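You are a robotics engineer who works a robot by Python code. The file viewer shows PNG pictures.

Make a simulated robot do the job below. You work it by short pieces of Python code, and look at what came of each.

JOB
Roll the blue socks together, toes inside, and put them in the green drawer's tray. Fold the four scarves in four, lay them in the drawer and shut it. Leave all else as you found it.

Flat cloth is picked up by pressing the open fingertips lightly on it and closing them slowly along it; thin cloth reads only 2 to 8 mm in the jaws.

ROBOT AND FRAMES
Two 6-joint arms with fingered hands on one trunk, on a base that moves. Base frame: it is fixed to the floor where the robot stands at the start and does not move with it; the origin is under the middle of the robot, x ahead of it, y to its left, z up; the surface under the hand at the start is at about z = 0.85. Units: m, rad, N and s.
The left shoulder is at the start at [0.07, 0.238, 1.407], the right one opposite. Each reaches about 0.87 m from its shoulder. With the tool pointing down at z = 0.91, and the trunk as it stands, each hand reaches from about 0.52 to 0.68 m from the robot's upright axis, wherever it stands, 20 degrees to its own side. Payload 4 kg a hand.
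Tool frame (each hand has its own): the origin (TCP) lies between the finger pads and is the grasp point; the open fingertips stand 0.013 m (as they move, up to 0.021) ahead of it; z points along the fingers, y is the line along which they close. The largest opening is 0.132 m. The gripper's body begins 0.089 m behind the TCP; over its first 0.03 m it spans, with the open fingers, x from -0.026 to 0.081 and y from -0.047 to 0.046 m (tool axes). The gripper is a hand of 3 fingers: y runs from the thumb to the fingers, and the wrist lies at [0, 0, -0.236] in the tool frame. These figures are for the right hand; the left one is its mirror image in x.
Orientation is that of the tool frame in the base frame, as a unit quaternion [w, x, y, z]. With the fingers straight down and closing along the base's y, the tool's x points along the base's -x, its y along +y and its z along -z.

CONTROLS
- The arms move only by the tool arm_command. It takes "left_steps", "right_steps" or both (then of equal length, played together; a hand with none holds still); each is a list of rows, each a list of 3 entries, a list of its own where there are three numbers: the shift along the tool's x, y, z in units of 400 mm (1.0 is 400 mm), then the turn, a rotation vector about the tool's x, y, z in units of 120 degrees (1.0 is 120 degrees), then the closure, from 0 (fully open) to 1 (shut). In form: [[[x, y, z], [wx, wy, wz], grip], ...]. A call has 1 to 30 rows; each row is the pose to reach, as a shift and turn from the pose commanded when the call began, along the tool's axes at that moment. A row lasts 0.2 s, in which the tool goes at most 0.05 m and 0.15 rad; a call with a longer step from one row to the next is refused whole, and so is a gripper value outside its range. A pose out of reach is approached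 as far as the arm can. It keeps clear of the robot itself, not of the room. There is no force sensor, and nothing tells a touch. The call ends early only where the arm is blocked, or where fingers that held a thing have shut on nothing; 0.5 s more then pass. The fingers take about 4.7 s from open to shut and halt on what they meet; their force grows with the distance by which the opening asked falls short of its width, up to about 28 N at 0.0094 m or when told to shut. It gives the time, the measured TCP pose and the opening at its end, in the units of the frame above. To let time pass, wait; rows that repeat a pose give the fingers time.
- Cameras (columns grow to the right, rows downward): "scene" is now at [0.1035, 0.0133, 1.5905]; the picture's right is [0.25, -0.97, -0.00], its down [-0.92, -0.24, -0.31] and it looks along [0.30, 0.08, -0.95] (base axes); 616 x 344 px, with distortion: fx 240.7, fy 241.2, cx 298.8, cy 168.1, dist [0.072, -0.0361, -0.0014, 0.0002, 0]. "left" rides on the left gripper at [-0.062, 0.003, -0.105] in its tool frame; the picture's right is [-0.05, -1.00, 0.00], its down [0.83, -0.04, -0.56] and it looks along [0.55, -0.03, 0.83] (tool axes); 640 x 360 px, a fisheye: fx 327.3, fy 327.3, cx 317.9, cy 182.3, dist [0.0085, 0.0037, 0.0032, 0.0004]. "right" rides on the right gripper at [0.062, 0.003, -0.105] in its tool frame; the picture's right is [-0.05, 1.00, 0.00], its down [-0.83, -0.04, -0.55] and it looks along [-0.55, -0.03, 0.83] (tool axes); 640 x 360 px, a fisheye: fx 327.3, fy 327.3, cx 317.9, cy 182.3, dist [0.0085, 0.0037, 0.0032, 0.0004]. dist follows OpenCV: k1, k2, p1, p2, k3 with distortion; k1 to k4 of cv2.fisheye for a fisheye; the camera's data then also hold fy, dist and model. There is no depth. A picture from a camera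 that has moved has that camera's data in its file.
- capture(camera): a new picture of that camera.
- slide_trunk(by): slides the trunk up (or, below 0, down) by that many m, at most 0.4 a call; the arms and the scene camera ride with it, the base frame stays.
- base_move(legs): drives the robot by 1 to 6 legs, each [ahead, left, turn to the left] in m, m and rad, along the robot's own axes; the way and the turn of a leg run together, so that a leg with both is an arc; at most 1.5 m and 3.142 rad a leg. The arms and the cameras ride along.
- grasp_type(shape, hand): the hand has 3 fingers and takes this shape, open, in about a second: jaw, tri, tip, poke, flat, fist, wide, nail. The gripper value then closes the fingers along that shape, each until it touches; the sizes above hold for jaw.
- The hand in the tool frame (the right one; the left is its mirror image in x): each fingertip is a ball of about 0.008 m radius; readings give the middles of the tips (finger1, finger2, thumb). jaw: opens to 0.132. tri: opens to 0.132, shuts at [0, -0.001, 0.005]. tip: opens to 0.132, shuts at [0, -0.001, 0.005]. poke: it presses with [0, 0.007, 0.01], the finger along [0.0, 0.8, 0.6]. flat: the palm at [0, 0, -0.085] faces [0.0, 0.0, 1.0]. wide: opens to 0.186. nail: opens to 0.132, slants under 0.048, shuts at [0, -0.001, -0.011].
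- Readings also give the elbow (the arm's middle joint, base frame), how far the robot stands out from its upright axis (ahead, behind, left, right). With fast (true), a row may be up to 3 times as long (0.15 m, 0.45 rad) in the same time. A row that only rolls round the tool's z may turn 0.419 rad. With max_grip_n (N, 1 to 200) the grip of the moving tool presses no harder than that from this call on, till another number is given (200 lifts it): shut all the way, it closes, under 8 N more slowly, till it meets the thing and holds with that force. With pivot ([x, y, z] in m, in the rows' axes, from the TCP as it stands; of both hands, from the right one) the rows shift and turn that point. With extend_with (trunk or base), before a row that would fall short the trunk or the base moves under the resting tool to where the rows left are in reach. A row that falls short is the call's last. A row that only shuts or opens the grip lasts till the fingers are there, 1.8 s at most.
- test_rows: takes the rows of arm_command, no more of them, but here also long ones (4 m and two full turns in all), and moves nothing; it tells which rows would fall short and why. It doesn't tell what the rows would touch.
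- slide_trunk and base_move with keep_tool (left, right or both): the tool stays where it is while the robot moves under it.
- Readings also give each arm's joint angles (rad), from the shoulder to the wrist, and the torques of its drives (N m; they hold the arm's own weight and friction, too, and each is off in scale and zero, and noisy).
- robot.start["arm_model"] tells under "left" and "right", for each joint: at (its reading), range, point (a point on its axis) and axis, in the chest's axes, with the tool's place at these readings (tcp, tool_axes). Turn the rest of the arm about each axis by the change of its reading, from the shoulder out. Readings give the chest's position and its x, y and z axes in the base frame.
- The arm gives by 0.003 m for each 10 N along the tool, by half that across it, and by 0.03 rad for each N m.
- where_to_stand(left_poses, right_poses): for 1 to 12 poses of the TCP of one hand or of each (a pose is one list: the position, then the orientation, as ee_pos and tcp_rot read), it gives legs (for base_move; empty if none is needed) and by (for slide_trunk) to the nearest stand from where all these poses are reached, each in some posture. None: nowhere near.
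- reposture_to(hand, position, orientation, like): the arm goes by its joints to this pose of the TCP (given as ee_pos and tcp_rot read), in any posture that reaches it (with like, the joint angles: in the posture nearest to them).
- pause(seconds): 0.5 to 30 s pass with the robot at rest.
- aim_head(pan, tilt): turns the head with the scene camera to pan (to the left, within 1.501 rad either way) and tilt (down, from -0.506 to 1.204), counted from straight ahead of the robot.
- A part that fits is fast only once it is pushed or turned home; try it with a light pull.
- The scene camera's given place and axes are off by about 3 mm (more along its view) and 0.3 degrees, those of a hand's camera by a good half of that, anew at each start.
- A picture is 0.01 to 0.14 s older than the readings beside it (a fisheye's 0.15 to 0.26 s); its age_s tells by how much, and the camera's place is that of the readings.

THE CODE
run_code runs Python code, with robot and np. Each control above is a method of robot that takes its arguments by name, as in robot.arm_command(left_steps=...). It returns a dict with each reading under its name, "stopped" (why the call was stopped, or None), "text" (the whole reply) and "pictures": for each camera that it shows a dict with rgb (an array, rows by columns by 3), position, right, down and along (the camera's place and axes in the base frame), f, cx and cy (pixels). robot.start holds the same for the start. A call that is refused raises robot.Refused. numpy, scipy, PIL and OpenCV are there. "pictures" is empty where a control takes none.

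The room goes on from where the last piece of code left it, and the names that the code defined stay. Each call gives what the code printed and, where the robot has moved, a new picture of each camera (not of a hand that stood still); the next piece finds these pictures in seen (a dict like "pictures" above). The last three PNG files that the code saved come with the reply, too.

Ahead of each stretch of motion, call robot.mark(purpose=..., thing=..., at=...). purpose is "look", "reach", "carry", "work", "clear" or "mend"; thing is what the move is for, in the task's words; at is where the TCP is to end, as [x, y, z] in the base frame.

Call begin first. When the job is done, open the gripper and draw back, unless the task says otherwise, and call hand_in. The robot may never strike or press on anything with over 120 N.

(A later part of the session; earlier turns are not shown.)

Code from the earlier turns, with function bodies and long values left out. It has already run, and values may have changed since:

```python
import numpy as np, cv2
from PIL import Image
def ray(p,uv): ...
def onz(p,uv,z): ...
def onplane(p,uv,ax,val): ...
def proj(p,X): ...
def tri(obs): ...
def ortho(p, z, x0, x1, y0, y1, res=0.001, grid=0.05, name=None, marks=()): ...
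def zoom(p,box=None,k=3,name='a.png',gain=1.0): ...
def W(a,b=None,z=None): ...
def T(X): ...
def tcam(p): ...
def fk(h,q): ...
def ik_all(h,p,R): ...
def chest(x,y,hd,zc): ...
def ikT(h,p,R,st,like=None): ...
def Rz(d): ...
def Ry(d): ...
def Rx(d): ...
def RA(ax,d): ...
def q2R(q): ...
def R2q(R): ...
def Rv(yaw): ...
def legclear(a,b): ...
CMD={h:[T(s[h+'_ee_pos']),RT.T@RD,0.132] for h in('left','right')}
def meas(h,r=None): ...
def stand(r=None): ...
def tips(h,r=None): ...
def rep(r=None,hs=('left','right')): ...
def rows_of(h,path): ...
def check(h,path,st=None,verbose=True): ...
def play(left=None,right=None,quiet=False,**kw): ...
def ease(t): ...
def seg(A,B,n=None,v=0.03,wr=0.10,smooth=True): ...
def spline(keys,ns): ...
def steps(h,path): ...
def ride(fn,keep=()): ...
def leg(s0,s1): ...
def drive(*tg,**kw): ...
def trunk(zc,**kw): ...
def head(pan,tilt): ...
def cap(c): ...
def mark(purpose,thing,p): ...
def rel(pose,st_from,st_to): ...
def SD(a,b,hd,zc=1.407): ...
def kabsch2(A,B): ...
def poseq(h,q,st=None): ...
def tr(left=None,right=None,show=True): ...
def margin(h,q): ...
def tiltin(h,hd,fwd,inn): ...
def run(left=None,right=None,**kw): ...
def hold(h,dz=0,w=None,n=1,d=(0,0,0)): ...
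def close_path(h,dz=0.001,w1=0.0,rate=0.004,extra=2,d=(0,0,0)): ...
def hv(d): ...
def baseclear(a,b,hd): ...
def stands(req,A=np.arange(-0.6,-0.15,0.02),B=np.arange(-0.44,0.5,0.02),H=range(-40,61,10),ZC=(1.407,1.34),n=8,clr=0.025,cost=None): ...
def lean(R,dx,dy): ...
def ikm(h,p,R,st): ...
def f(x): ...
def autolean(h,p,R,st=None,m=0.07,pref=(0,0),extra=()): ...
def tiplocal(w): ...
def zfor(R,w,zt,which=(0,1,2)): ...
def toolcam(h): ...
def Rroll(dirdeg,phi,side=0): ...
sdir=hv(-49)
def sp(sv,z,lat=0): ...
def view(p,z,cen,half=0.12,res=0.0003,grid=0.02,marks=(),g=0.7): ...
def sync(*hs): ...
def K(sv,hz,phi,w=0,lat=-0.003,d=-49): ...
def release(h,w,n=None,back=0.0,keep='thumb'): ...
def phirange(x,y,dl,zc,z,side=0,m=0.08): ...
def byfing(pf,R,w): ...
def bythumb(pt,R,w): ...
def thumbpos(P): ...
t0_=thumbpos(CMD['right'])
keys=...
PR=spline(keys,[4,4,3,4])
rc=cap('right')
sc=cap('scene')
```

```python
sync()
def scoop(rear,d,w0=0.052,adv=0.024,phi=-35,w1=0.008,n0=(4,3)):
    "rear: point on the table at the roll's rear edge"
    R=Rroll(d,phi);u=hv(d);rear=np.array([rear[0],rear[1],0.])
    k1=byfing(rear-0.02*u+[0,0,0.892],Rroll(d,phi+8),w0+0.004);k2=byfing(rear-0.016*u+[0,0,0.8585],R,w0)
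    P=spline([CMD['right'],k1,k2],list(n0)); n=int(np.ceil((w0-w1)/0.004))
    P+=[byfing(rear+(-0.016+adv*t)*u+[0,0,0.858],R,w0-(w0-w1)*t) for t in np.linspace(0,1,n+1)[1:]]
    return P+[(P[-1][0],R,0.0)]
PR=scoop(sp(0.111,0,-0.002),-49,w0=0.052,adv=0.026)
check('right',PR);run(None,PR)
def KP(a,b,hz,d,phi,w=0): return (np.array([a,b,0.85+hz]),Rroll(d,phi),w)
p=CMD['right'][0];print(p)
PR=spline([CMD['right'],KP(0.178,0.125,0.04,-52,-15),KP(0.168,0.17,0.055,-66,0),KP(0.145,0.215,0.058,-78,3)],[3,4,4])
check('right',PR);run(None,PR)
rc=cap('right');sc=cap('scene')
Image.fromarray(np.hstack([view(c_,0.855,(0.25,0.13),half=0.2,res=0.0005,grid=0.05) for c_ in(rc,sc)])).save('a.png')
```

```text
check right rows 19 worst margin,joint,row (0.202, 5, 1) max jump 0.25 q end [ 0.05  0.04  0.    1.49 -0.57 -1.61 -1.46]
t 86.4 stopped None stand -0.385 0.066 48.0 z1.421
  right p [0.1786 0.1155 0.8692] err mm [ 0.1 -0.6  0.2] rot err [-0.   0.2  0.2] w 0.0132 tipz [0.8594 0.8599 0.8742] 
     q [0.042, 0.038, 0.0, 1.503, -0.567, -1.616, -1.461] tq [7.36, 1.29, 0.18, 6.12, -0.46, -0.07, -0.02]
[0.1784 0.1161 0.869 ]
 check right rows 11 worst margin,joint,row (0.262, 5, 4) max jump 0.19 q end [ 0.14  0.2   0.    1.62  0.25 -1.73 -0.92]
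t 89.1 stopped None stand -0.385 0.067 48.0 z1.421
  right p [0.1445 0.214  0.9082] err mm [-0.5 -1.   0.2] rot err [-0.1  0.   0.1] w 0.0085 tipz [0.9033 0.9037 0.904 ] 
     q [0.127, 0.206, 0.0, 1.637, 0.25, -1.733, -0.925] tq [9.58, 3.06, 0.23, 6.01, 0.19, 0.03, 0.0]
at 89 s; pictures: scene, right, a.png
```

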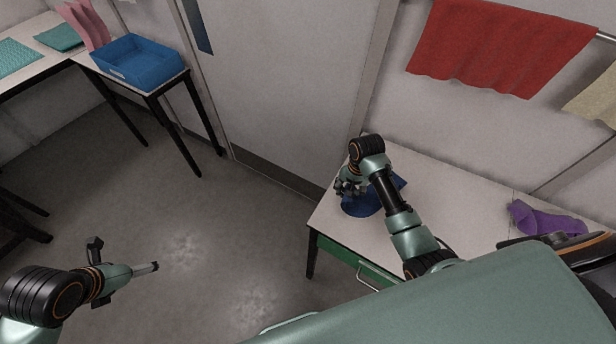

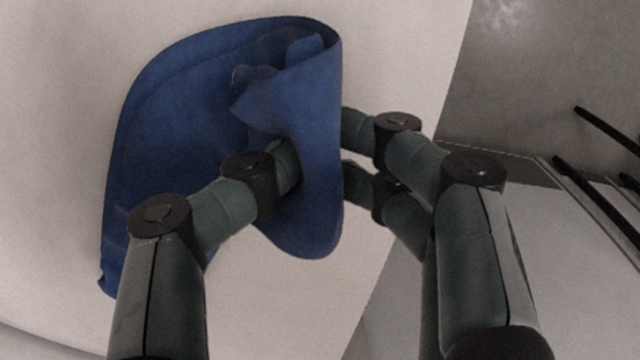

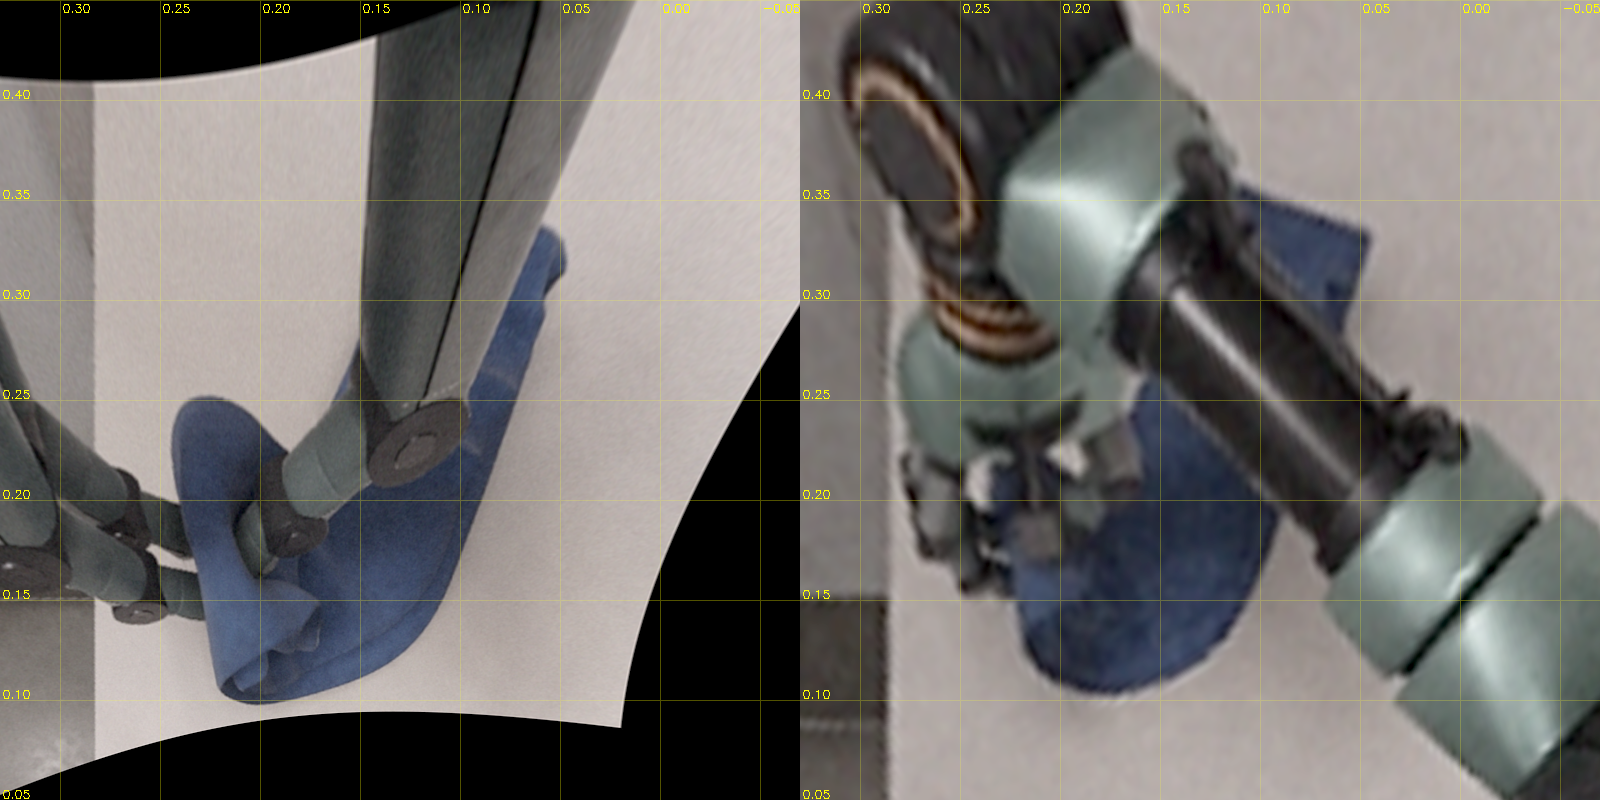

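```python
for ph in(55,50,45): print(ph,ikT('right',*KP(0.208,0.137,0.032,-36,ph)[:2],stand())[1:])
PR=spline([CMD['right'],KP(0.162,0.185,0.062,-62,20),KP(0.188,0.156,0.052,-47,38),KP(0.208,0.137,0.033,-36,49)],[4,4,4])
check('right',PR);run(None,PR)
rc=cap('right');sc=cap('scene')
zoom(rc,(60,0,520,280),k=3,gain=1.4)
zoom(sc,(320,140,460,240),k=8,gain=1.4,name='b.png')
```

```text
55 (-9, -1)
50 (-9, -1)
45 (np.float64(0.1807288269517205), 3)
 check right rows 12 worst margin,joint,row (-9.0, -1, 11) max jump 0.24 q end [ 0.46  0.57  0.    0.61  1.21 -1.67 -2.22]
TEST {'right hand would fall short': 'row 12 (row 12: the arm is stretched; short by 0.003 m and 0.017 rad; the last pose is in reach with the trunk moved by -0.1 m; with extend_with the robot looks for a place from which the rows are in reach)'} idx [ 0  1  2  3  4  5  6  7  8  9 10 11]
Traceback (most recent call last):
  File "code50", line 4, in <module>
    check('right',PR);run(None,PR)
                      ~~~^^^^^^^^^
  File "code17", line 10, in run
    assert tr(left,right)
           ~~^^^^^^^^^^^^
AssertionError
at 89 s; pictures: scene
```

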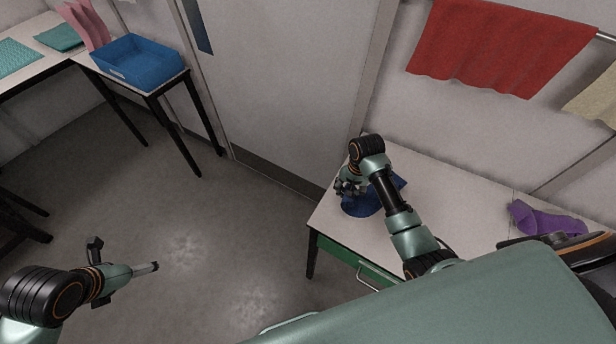

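```python
req=[('right',)+KP(0.208,0.137,0.032,-33,56)[:2],('right',)+KP(0.145,0.215,0.058,-78,3)[:2],('right',)+KP(0.185,0.145,0.02,-25,-38)[:2],('right',)+KP(0.12,0.17,0.06,-22,0)[:2],('right',)+KP(0.19,0.145,0.09,-25,0)[:2],('right',)+KP(0.2,0.14,0.04,-20,56)[:2]]
o=stands(req,A=np.arange(-0.42,-0.2,0.02),B=np.arange(-0.16,0.16,0.02),H=range(50,81,5),ZC=(1.421,),n=14,cost=lambda a,b,hd,zc:0.002*(hd-48)+0.1*max(a+0.33,0));print(o)
```

```text
[(0.181, 0.214, -0.28, 0.12, 55.0, 1.421), (0.173, 0.251, -0.3, 0.12, 60.0, 1.421), (0.173, 0.243, -0.3, 0.1, 60.0, 1.421), (0.173, 0.236, -0.3, 0.08, 60.0, 1.421), (0.173, 0.228, -0.3, 0.06, 60.0, 1.421), (0.173, 0.222, -0.3, 0.04, 60.0, 1.421), (0.173, 0.198, -0.32, 0.12, 60.0, 1.421), (0.171, 0.294, -0.28, 0.1, 60.0, 1.421), (0.171, 0.29, -0.28, 0.12, 60.0, 1.421), (0.171, 0.236, -0.28, 0.08, 60.0, 1.421), (0.17, 0.195, -0.32, 0.1, 60.0, 1.421), (0.167, 0.192, -0.32, -0.0, 60.0, 1.421), (0.166, 0.191, -0.32, 0.08, 60.0, 1.421), (0.165, 0.25, -0.32, 0.06, 65.0, 1.421)]
at 89 s; pictures: none, as the robot has not moved
```

```python
print(baseclear(-0.305,0.06,62))
drive((-0.305,0.06,62),keep_tool='right')
sync()
PR=spline([CMD['right'],KP(0.162,0.185,0.062,-62,20),KP(0.188,0.156,0.052,-46,40),KP(0.208,0.137,0.033,-33,55)],[4,4,4])
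check('right',PR);run(None,PR)
rc=cap('right');sc=cap('scene')
zoom(rc,(60,0,520,280),k=3,gain=1.4)
zoom(sc,(350,160,490,260),k=8,gain=1.4,name='b.png')
```

```text
0.08443569503371448
t 92.1 stopped None stand -0.305 0.059 62.3 z1.421
  left p [-0.4003  0.5208  1.02  ] err mm [-0.1 -0.2  0.1] rot err [-0.1 -0.1 -0. ] w 0.0599 tipz [1.0194 1.0111 1.0165] 
     q [-0.393, 0.639, 0.0, 2.414, 0.456, -1.559, 2.039] tq [1.4, 6.0, 0.47, 6.29, -0.24, 0.35, 0.0]
  right p [0.1443 0.217  0.9078] err mm [-0.5 -1.   0.2] rot err [-0.1  0.   0.1] w 0.0085 tipz [0.9029 0.9033 0.9036] 
     q [-0.267, 0.445, 0.0, 1.995, 0.457, -1.644, -0.518] tq [3.42, 5.22, 0.05, 6.06, 0.13, 0.05, 0.0]
 check right rows 12 worst margin,joint,row (0.456, 5, 11) max jump 0.28 q end [-0.14  0.79  0.    0.97  1.81 -1.55 -2.22]
t 95.5 stopped None stand -0.304 0.059 62.3 z1.421
  right p [0.2079 0.1372 0.8825] err mm [-0.1  0.2 -0.5] rot err [-0.1  0.1  0.1] w 0.008 tipz [0.8888 0.8886 0.8723] 
     q [-0.152, 0.796, 0.0, 0.983, 1.822, -1.546, -2.218] tq [3.35, 11.81, 0.06, 3.24, 0.66, -0.33, 0.04]
at 96 s; pictures: scene, right, left, a.png, b.png
```

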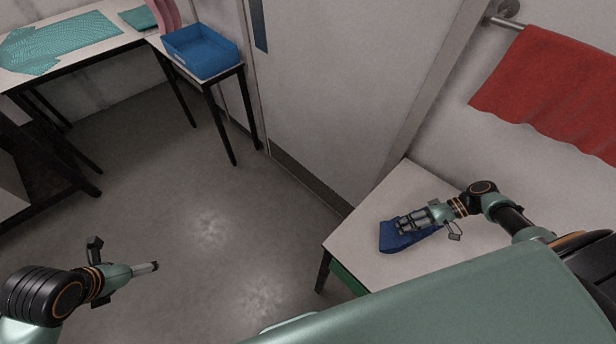

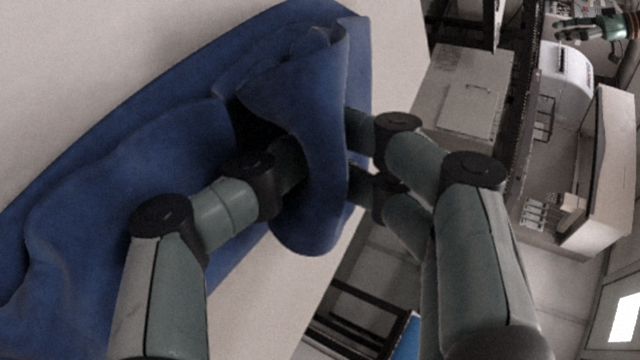

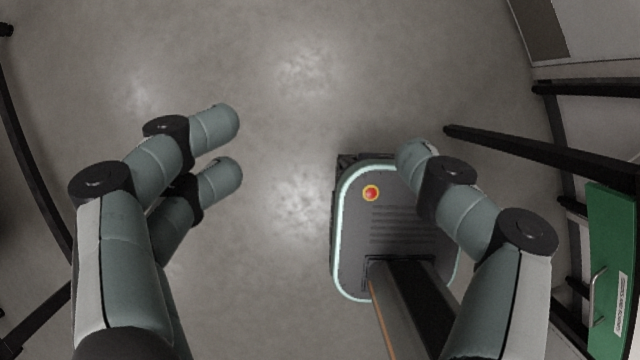

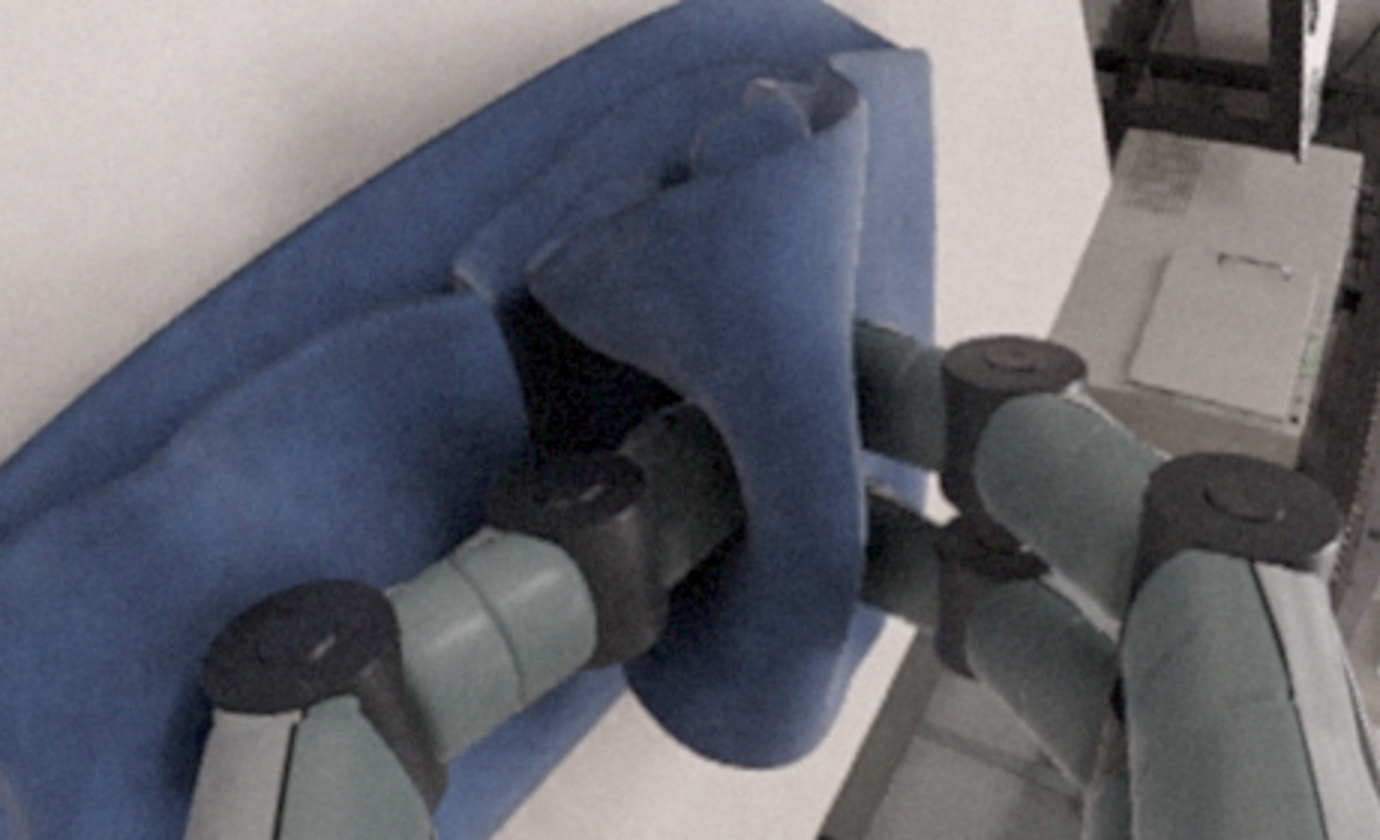

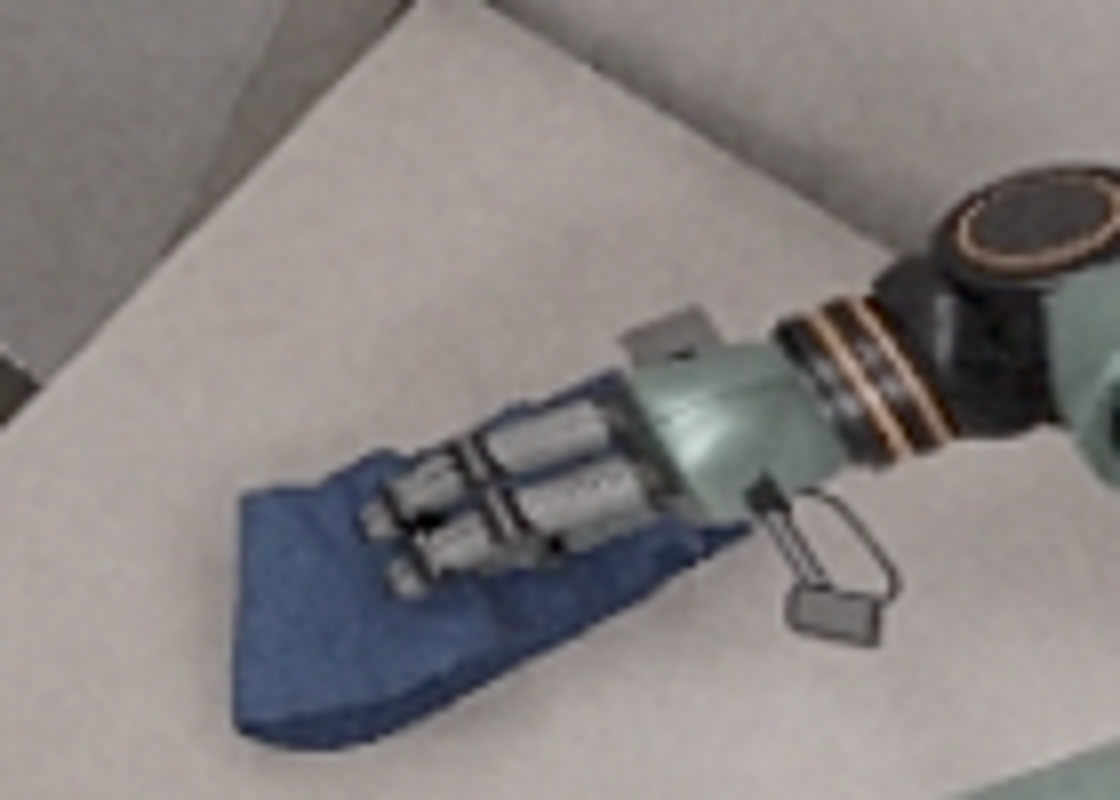

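```python
def unscoop(d,endp,wend=0.075,ph=(50,40,25)):
    t0_=thumbpos(CMD['right']);u=hv(d)
    keys=[CMD['right'],bythumb(t0_+0.003*u-[0,0,.001],Rroll(d,ph[0]),0.02),bythumb(t0_+0.022*u+[0,0,.006],Rroll(d,ph[1]),0.04),bythumb(t0_+0.032*u+[0,0,.035],Rroll(d,ph[2]),0.055),endp]
    return spline(keys,[4,4,3,4])
PR=unscoop(-33,KP(0.18,0.135,0.095,-33,0,0.075))
check('right',PR);run(None,PR)
rc=cap('right');sc=cap('scene')
Image.fromarray(np.hstack([view(c_,0.86,(0.22,0.13),half=0.16,res=0.0004) for c_ in(rc,sc)])).save('a.png')
zoom(rc,(60,0,520,280),k=3,gain=1.4,name='b.png')
```

```text
check right rows 15 worst margin,joint,row (0.387, 3, 14) max jump 0.24 q end [-0.54  1.04  0.    2.13  0.86 -1.36 -0.99]
t 99.1 stopped None stand -0.304 0.059 62.3 z1.421
  right p [0.1804 0.1352 0.9453] err mm [0.4 0.2 0.3] rot err [ 0.2 -0.2  0.3] w 0.0743 tipz [0.9401 0.9395 0.9415] 
     q [-0.564, 1.072, 0.0, 2.135, 0.866, -1.33, -0.979] tq [2.85, 7.85, 0.13, 3.53, 0.17, 0.04, -0.06]
at 99 s; pictures: scene, right, a.png, b.png
```

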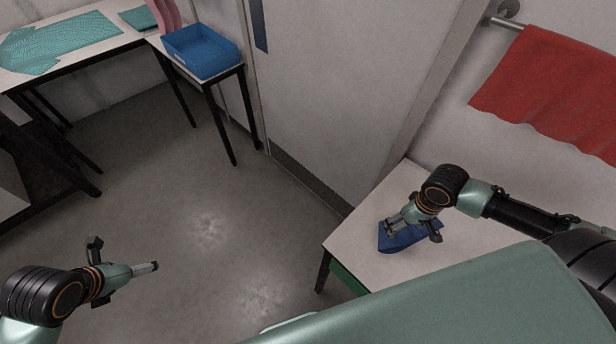

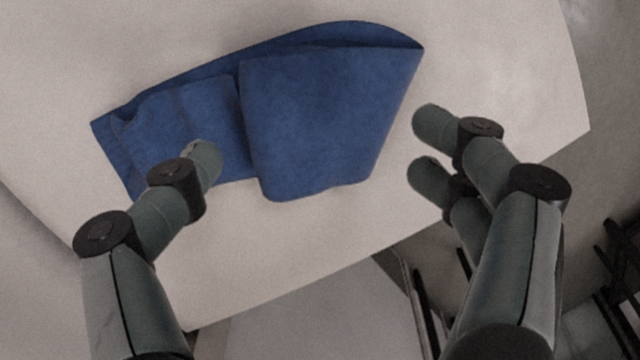

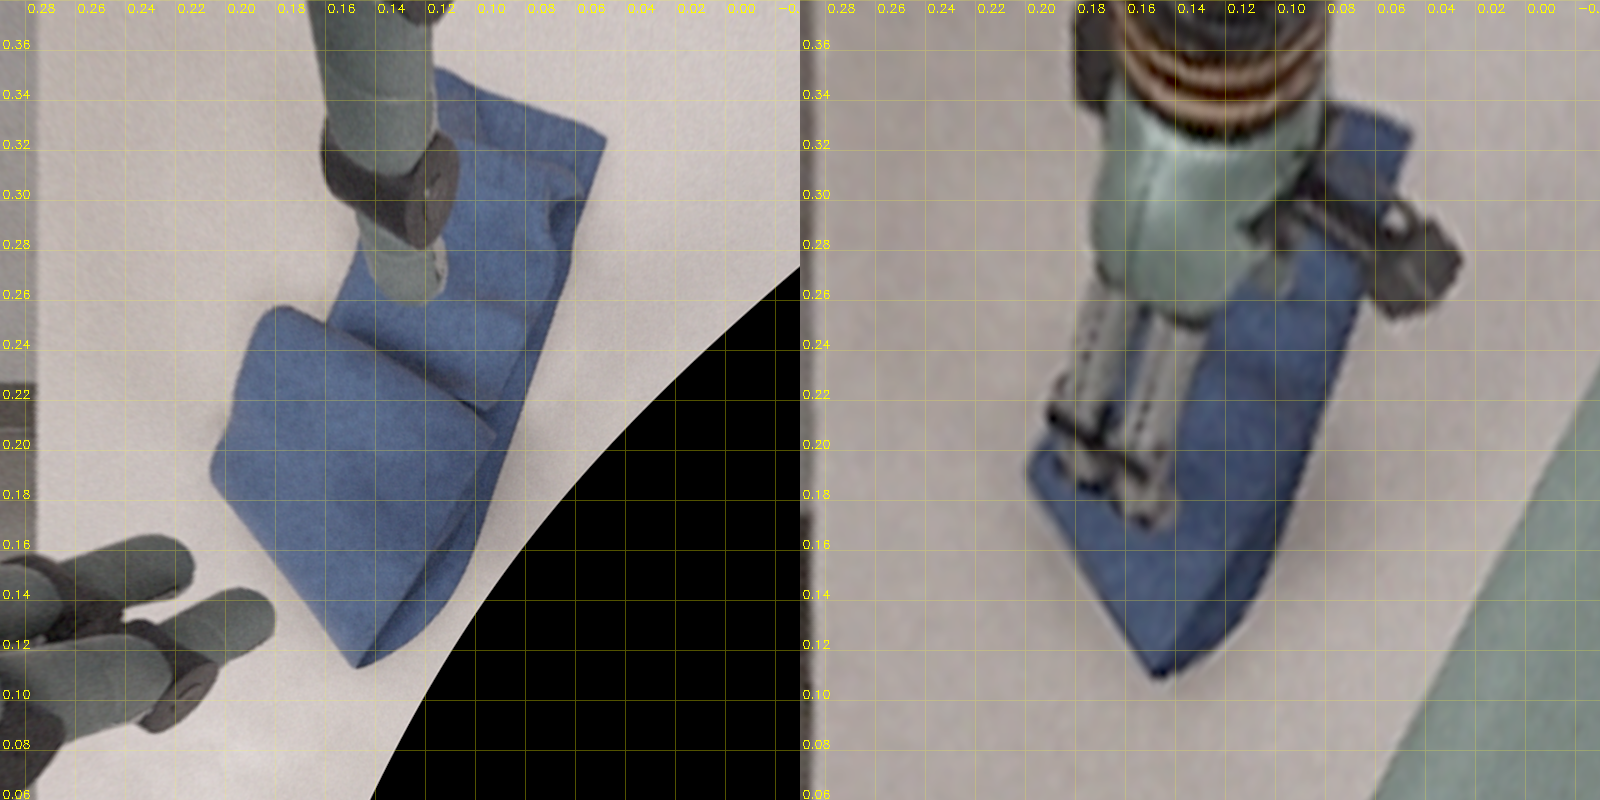

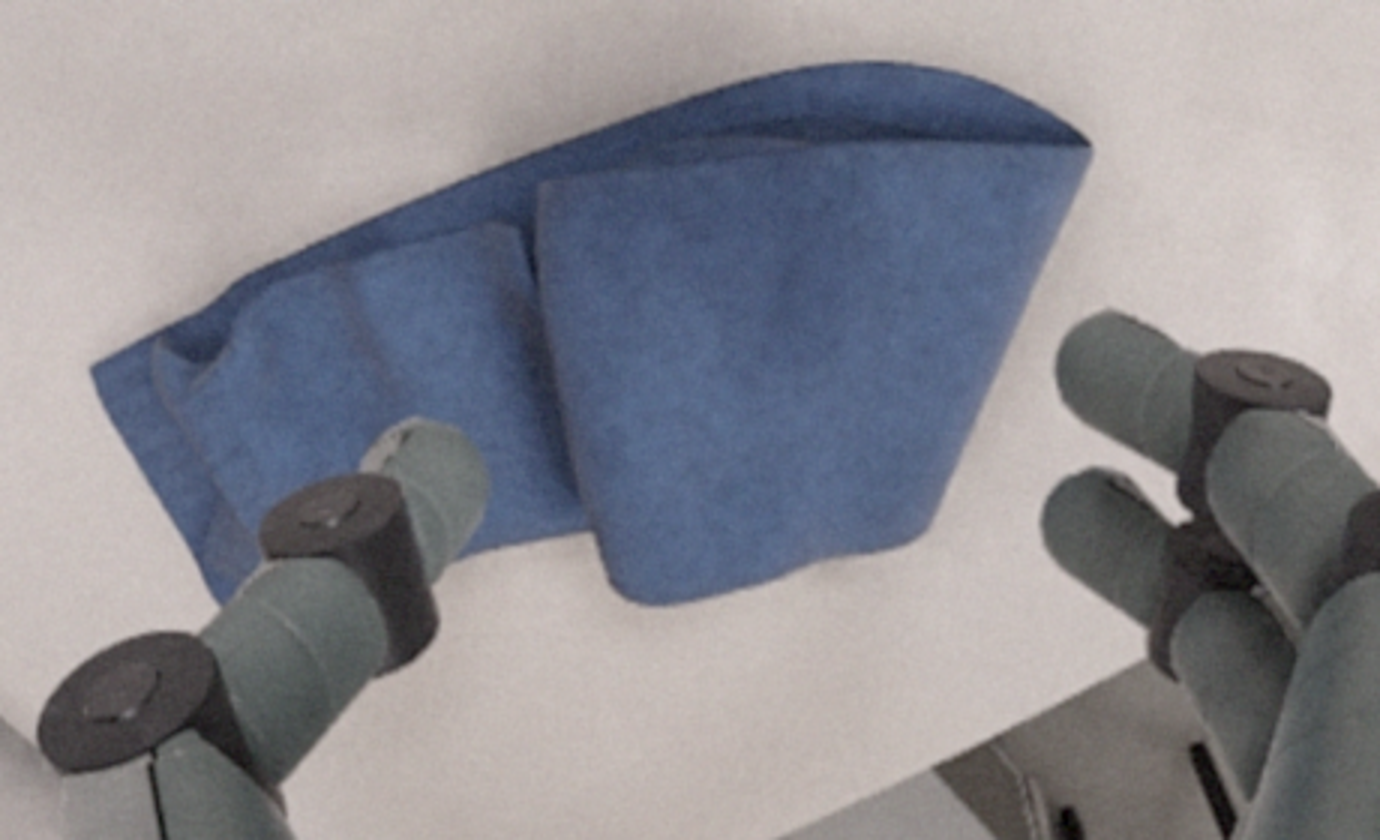

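```python
def two(pf,pt):
    "pose from the middle of the two fingertips and the thumb tip"
    v=np.array(pf)-np.array(pt);L=np.linalg.norm(v);y=v/L
    x=np.cross(y,[0,0,-1.]);x/=np.linalg.norm(x);z=np.cross(x,y)
    R=np.stack([x,y,z],1); return ((np.array(pf)+pt)/2-0.0045*z,R,max(L-0.016,0))
print(two([0,0.05,0],[0,-0.05,0])[1])
sync()
u=hv(-30);core=np.array([0.203,0.145,0])
def FT(sf,hf,st_,ht): return two(core+sf*u+[0,0,.85+hf],core+st_*u+[0,0,.85+ht])
k1=FT(-0.083,0.04,0.004,0.065);k2=FT(-0.08,0.0085,0.002,0.033)
PR=spline([CMD['right'],k1,k2],[3,3])
for t in np.linspace(0,1,15)[1:]: PR.append(FT(-0.08+0.06*t,0.008,0.002-0.002*t,0.033-0.008*t))
PR.append((PR[-1][0],PR[-1][1],0.0));print([round(x[2],3) for x in PR])
check('right',PR);run(None,PR)
rc=cap('right');zoom(rc,(60,0,520,280),k=3,gain=1.4,name='b.png')
```

```text
[[-1.  0.  0.]
 [ 0.  1.  0.]
 [ 0.  0. -1.]]
[0.075, 0.075, 0.075, 0.073, 0.071, 0.07, np.float64(0.065), np.float64(0.061), np.float64(0.057), np.float64(0.052), np.float64(0.048), np.float64(0.043), np.float64(0.039), np.float64(0.035), np.float64(0.031), np.float64(0.026), np.float64(0.022), np.float64(0.018), np.float64(0.014), np.float64(0.01), 0.0]
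 check right rows 21 worst margin,joint,row (0.265, 5, 2) max jump 0.29 q end [-0.29  0.02  0.    1.78 -0.69 -1.54 -1.49]
t 104.5 stopped None stand -0.305 0.059 62.3 z1.421
  right p [0.1913 0.1514 0.8699] err mm [-0.5 -0.1 -0. ] rot err [-0.1  0.2 -0.2] w 0.0158 tipz [0.8597 0.8598 0.8777] 
     q [-0.297, 0.021, 0.0, 1.787, -0.682, -1.543, -1.485] tq [2.81, 0.48, 0.22, 5.07, -0.21, 0.15, -0.01]
at 105 s; pictures: scene, right, b.png
```

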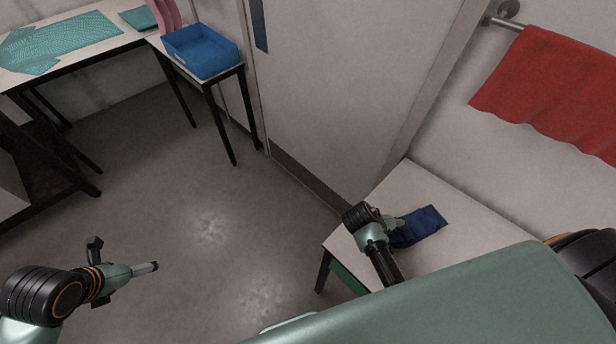

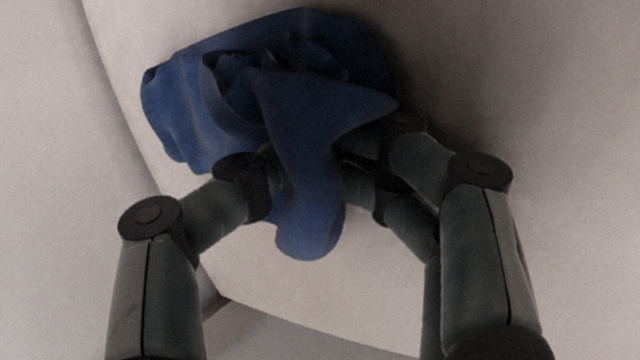

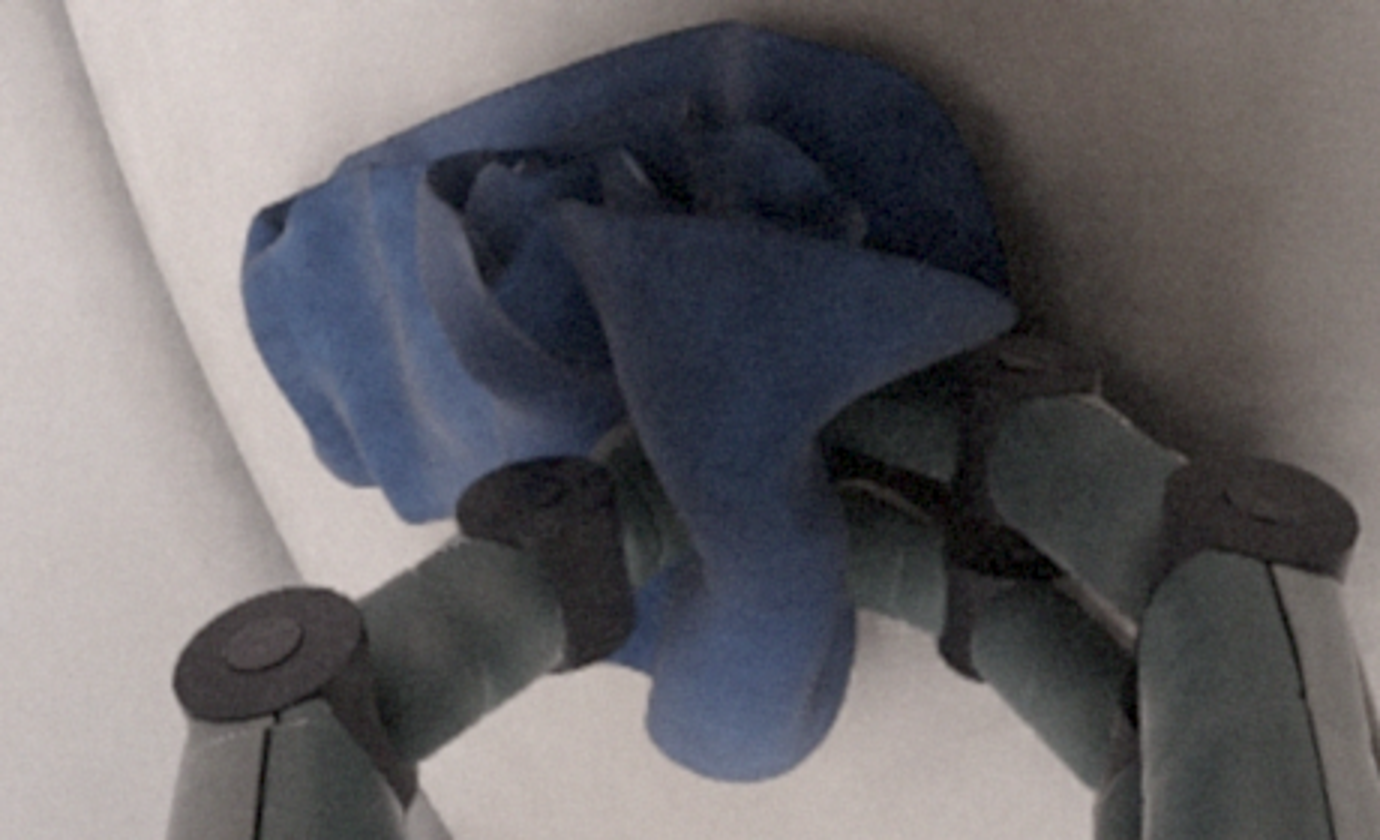

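```python
PR=spline([CMD['right'],KP(0.188,0.153,0.042,-27,-18),KP(0.135,0.168,0.058,-22,0),KP(0.155,0.158,0.064,-21,20),KP(0.183,0.146,0.055,-21,40),KP(0.203,0.137,0.036,-21,56)],[3,5,3,3,3])
check('right',PR);run(None,PR)
rc=cap('right');sc=cap('scene')
zoom(rc,(60,0,520,280),k=3,gain=1.4)
zoom(sc,(350,180,470,270),k=9,gain=1.4,name='b.png')
```

```text
check right rows 17 worst margin,joint,row (0.256, 5, 16) max jump 0.26 q end [ 0.03  0.73  0.    0.84  1.6  -1.75 -2.34]
t 108.8 stopped None stand -0.304 0.059 62.3 z1.421
  right p [0.2027 0.1367 0.8847] err mm [-0.3 -0.3 -1.3] rot err [-0.1  0.3 -0.3] w 0.0106 tipz [0.8925 0.8924 0.8753] 
     q [0.014, 0.737, 0.0, 0.855, 1.613, -1.744, -2.339] tq [4.72, 11.48, 0.17, 3.14, 0.43, -0.32, 0.05]
at 109 s; pictures: scene, right, a.png, b.png
```

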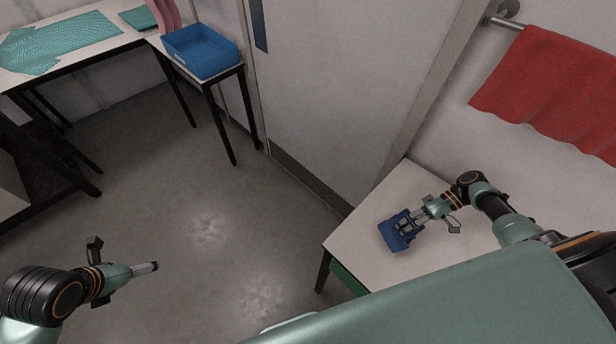

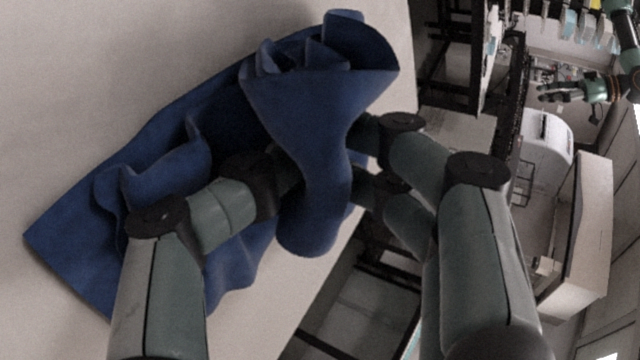

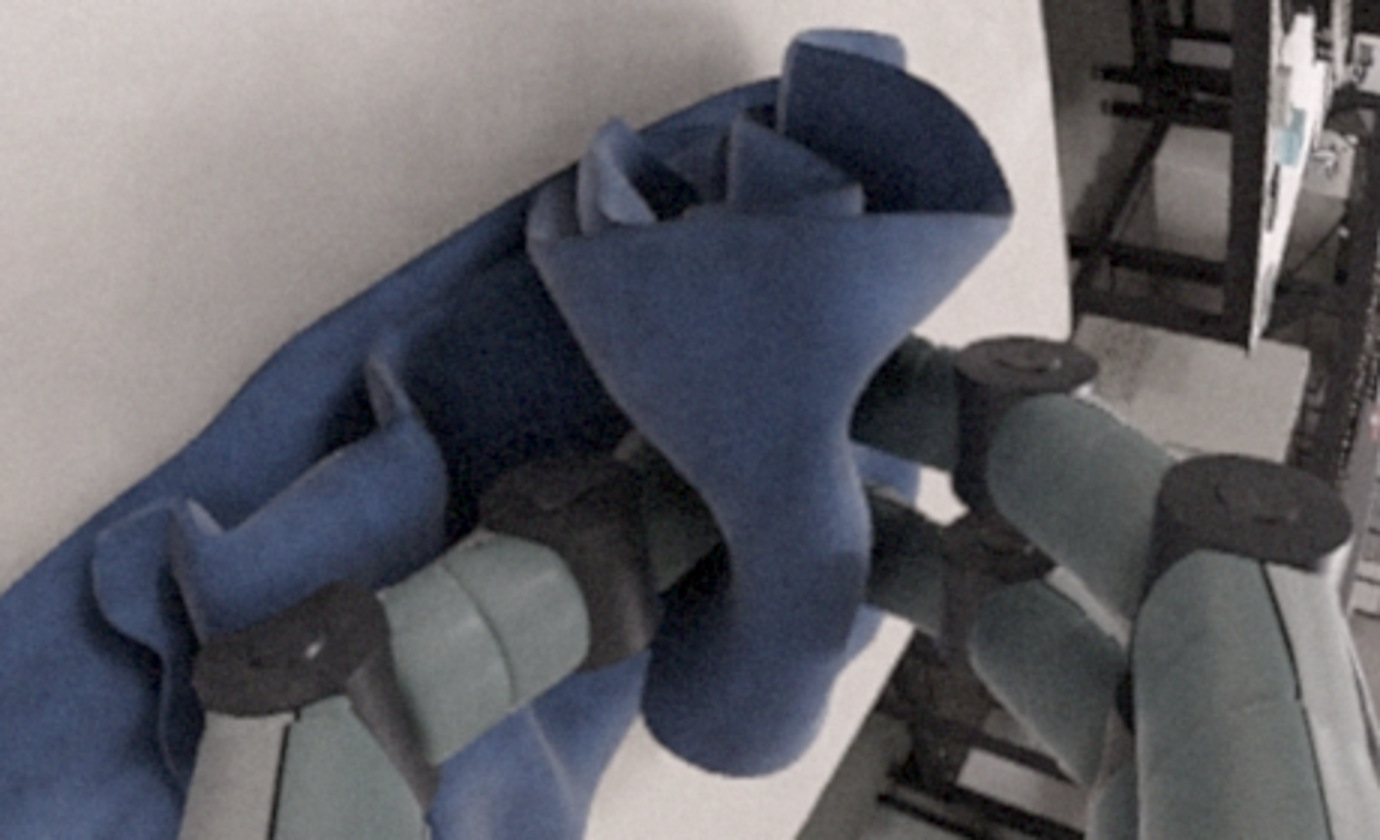

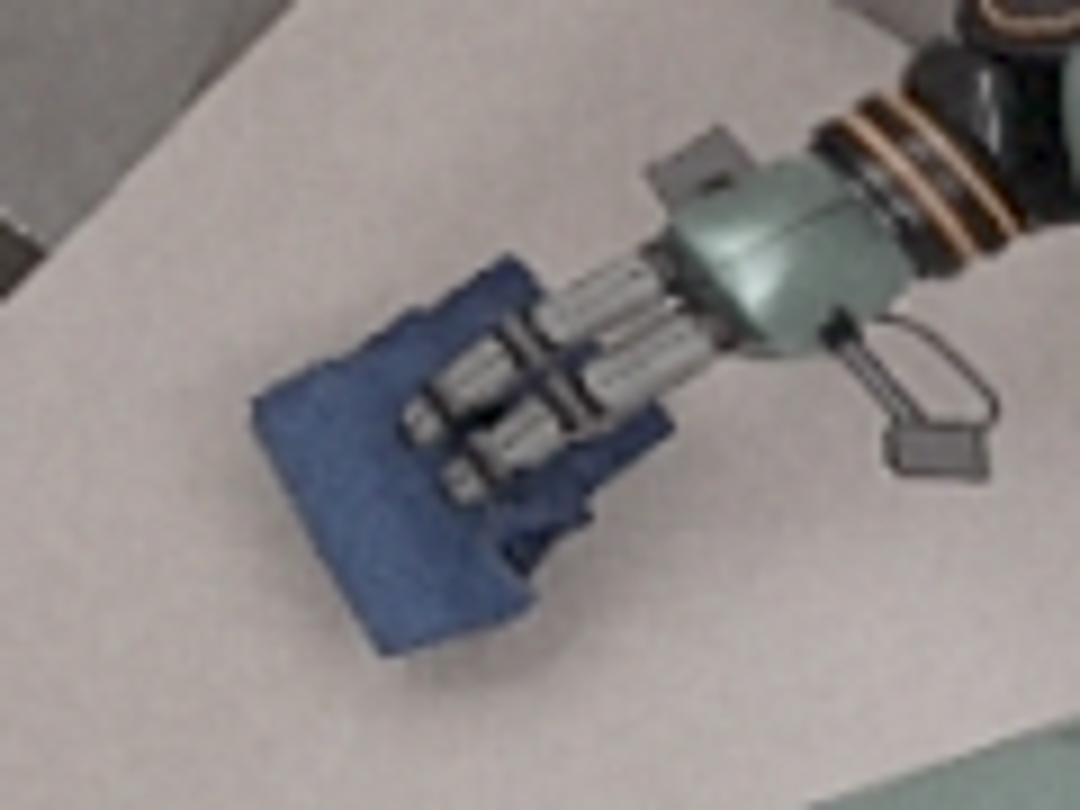

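```python
PR=unscoop(-21,KP(0.175,0.135,0.10,-24,0,0.075))
check('right',PR);run(None,PR)
rc=cap('right');sc=cap('scene')
Image.fromarray(np.hstack([view(c_,0.86,(0.2,0.13),half=0.14,res=0.00035) for c_ in(rc,sc)])).save('a.png')
zoom(rc,(120,0,520,240),k=3.5,gain=1.4,name='b.png')
```

```text
check right rows 15 worst margin,joint,row (0.291, 5, 0) max jump 0.22 q end [-0.56  1.06  0.    2.15  0.87 -1.36 -1.12]
t 112.7 stopped None stand -0.305 0.059 62.3 z1.421
  right p [0.1747 0.1347 0.95  ] err mm [-0.3 -0.3  0. ] rot err [-0.  -0.2 -0.5] w 0.0738 tipz [0.9447 0.9459 0.9454] 
     q [-0.567, 1.082, 0.0, 2.155, 0.869, -1.34, -1.103] tq [3.09, 8.14, 0.26, 3.52, -0.01, -0.01, -0.07]
at 113 s; pictures: scene, right, a.png, b.png
```

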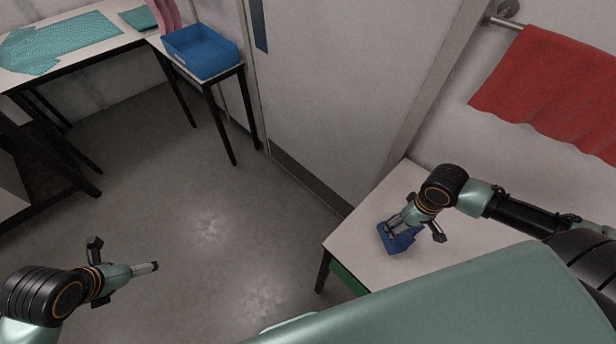

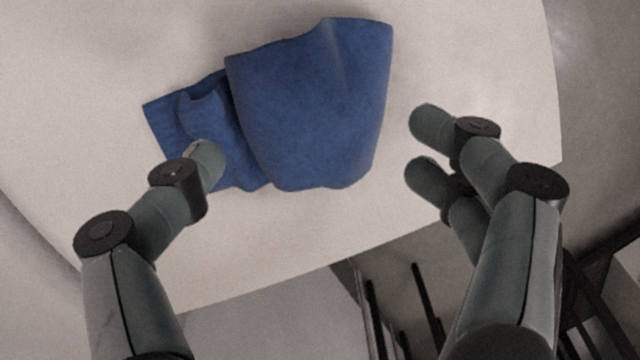

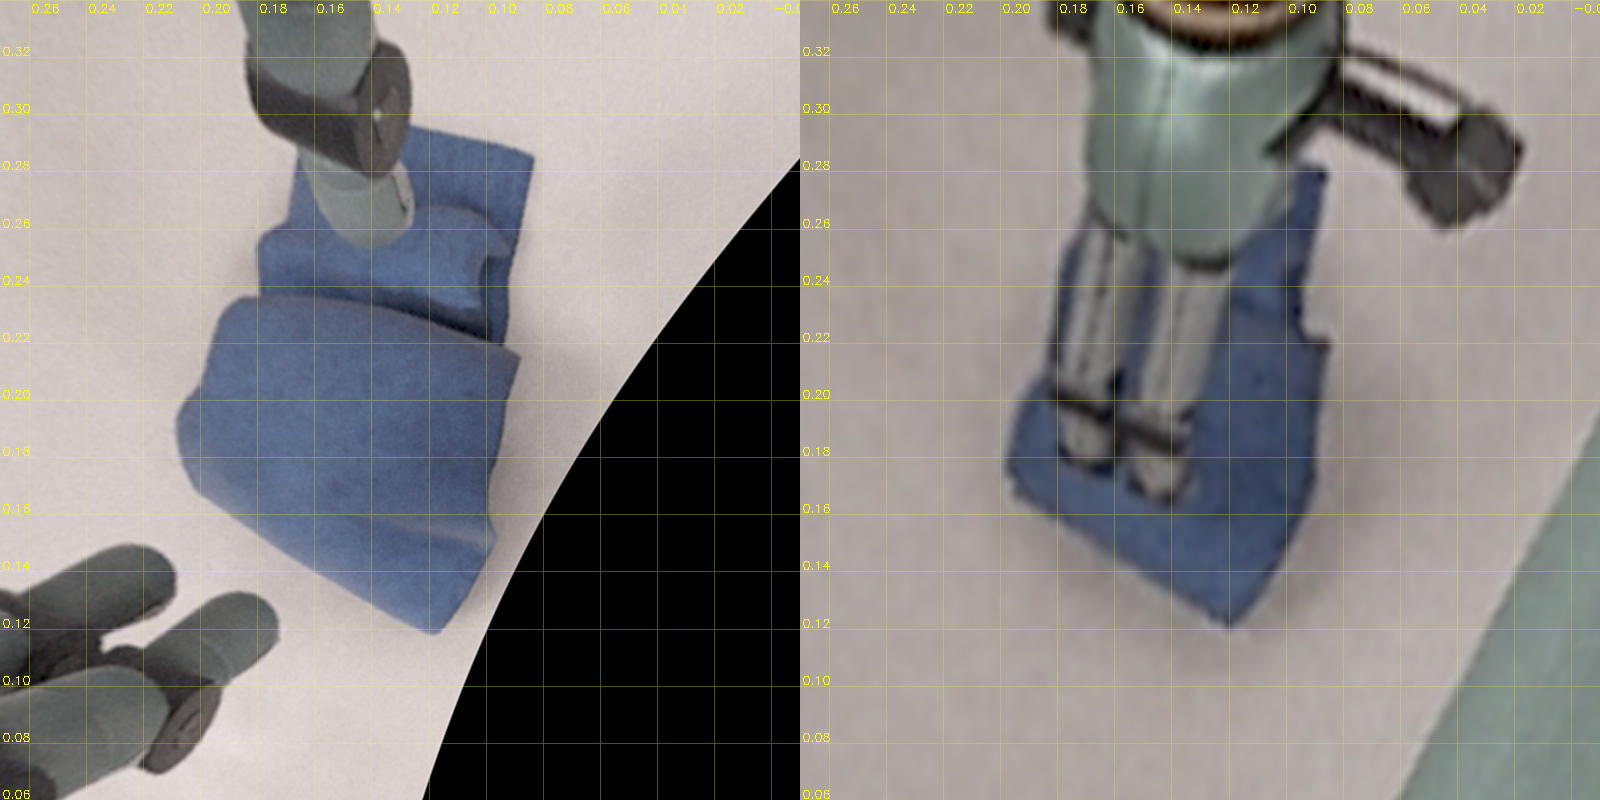

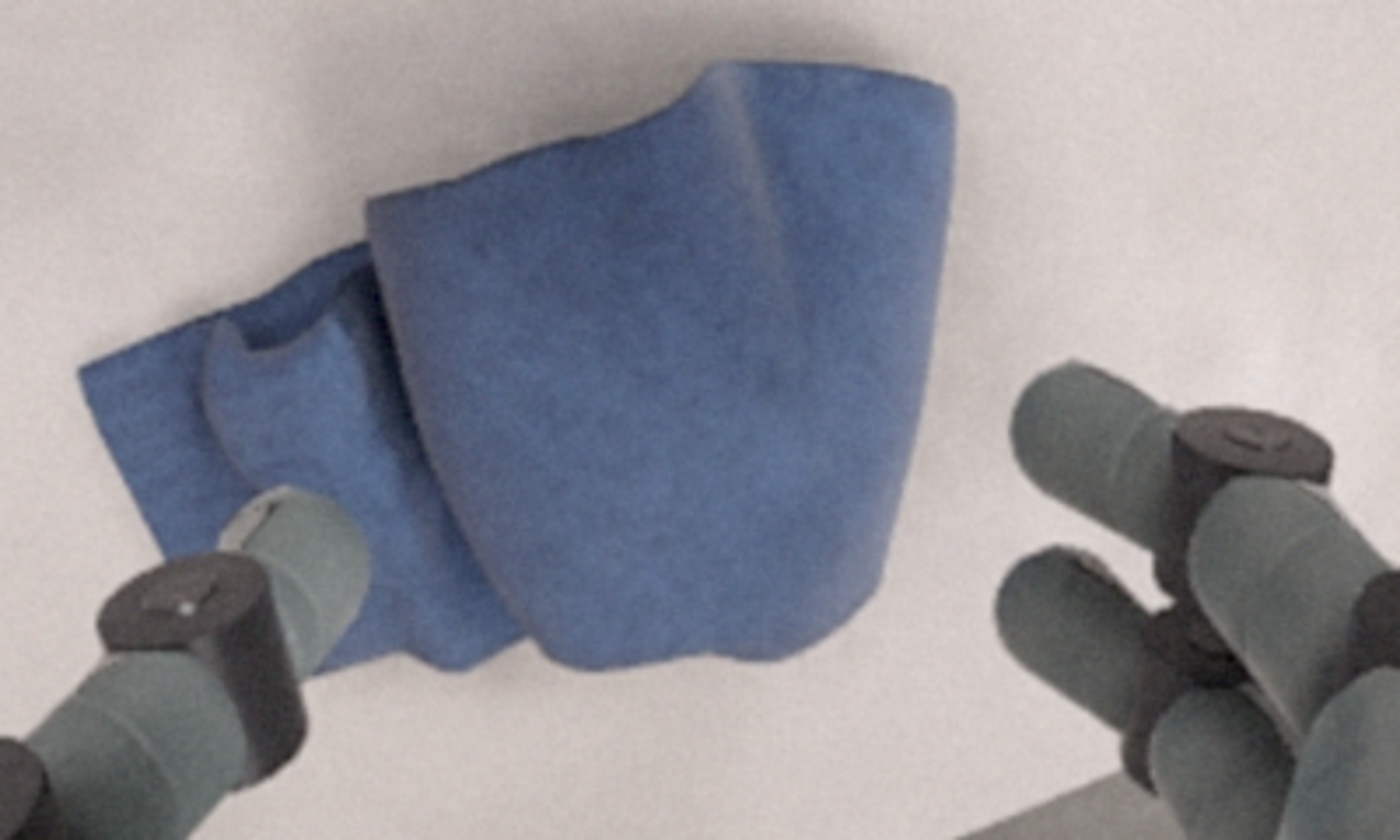

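```python
sync()
u=hv(-20);core=np.array([0.187,0.146,0])
k1=FT(-0.072,0.045,0.008,0.078);k2=FT(-0.068,0.0085,0.006,0.042)
PR=spline([CMD['right'],k1,k2],[3,3])
for t in np.linspace(0,1,14)[1:]: PR.append(FT(-0.068+0.05*t,0.008,0.006-0.002*t,0.042-0.014*t))
PR.append((PR[-1][0],PR[-1][1],0.0));print([round(float(x[2]),3) for x in PR])
check('right',PR);run(None,PR)
rc=cap('right');zoom(rc,(60,0,520,280),k=3,gain=1.4,name='b.png')
```

```text
[0.074, 0.072, 0.071, 0.069, 0.067, 0.065, 0.061, 0.057, 0.053, 0.049, 0.045, 0.041, 0.037, 0.033, 0.029, 0.025, 0.021, 0.017, 0.014, 0.0]
 check right rows 20 worst margin,joint,row (0.258, 1, 19) max jump 0.38 q end [-0.4  -0.04  0.    1.85 -0.78 -1.38 -1.6 ]
t 117.5 stopped None stand -0.306 0.059 62.3 z1.421
  right p [0.1766 0.1498 0.8722] err mm [-1.   0.4  0.9] rot err [-0.   0.2  0.2] w 0.0186 tipz [0.8604 0.8592 0.8802] 
     q [-0.407, -0.038, 0.0, 1.861, -0.775, -1.384, -1.604] tq [0.66, 0.13, 0.11, 5.02, -0.26, 0.07, -0.02]
at 118 s; pictures: scene, right, b.png
```

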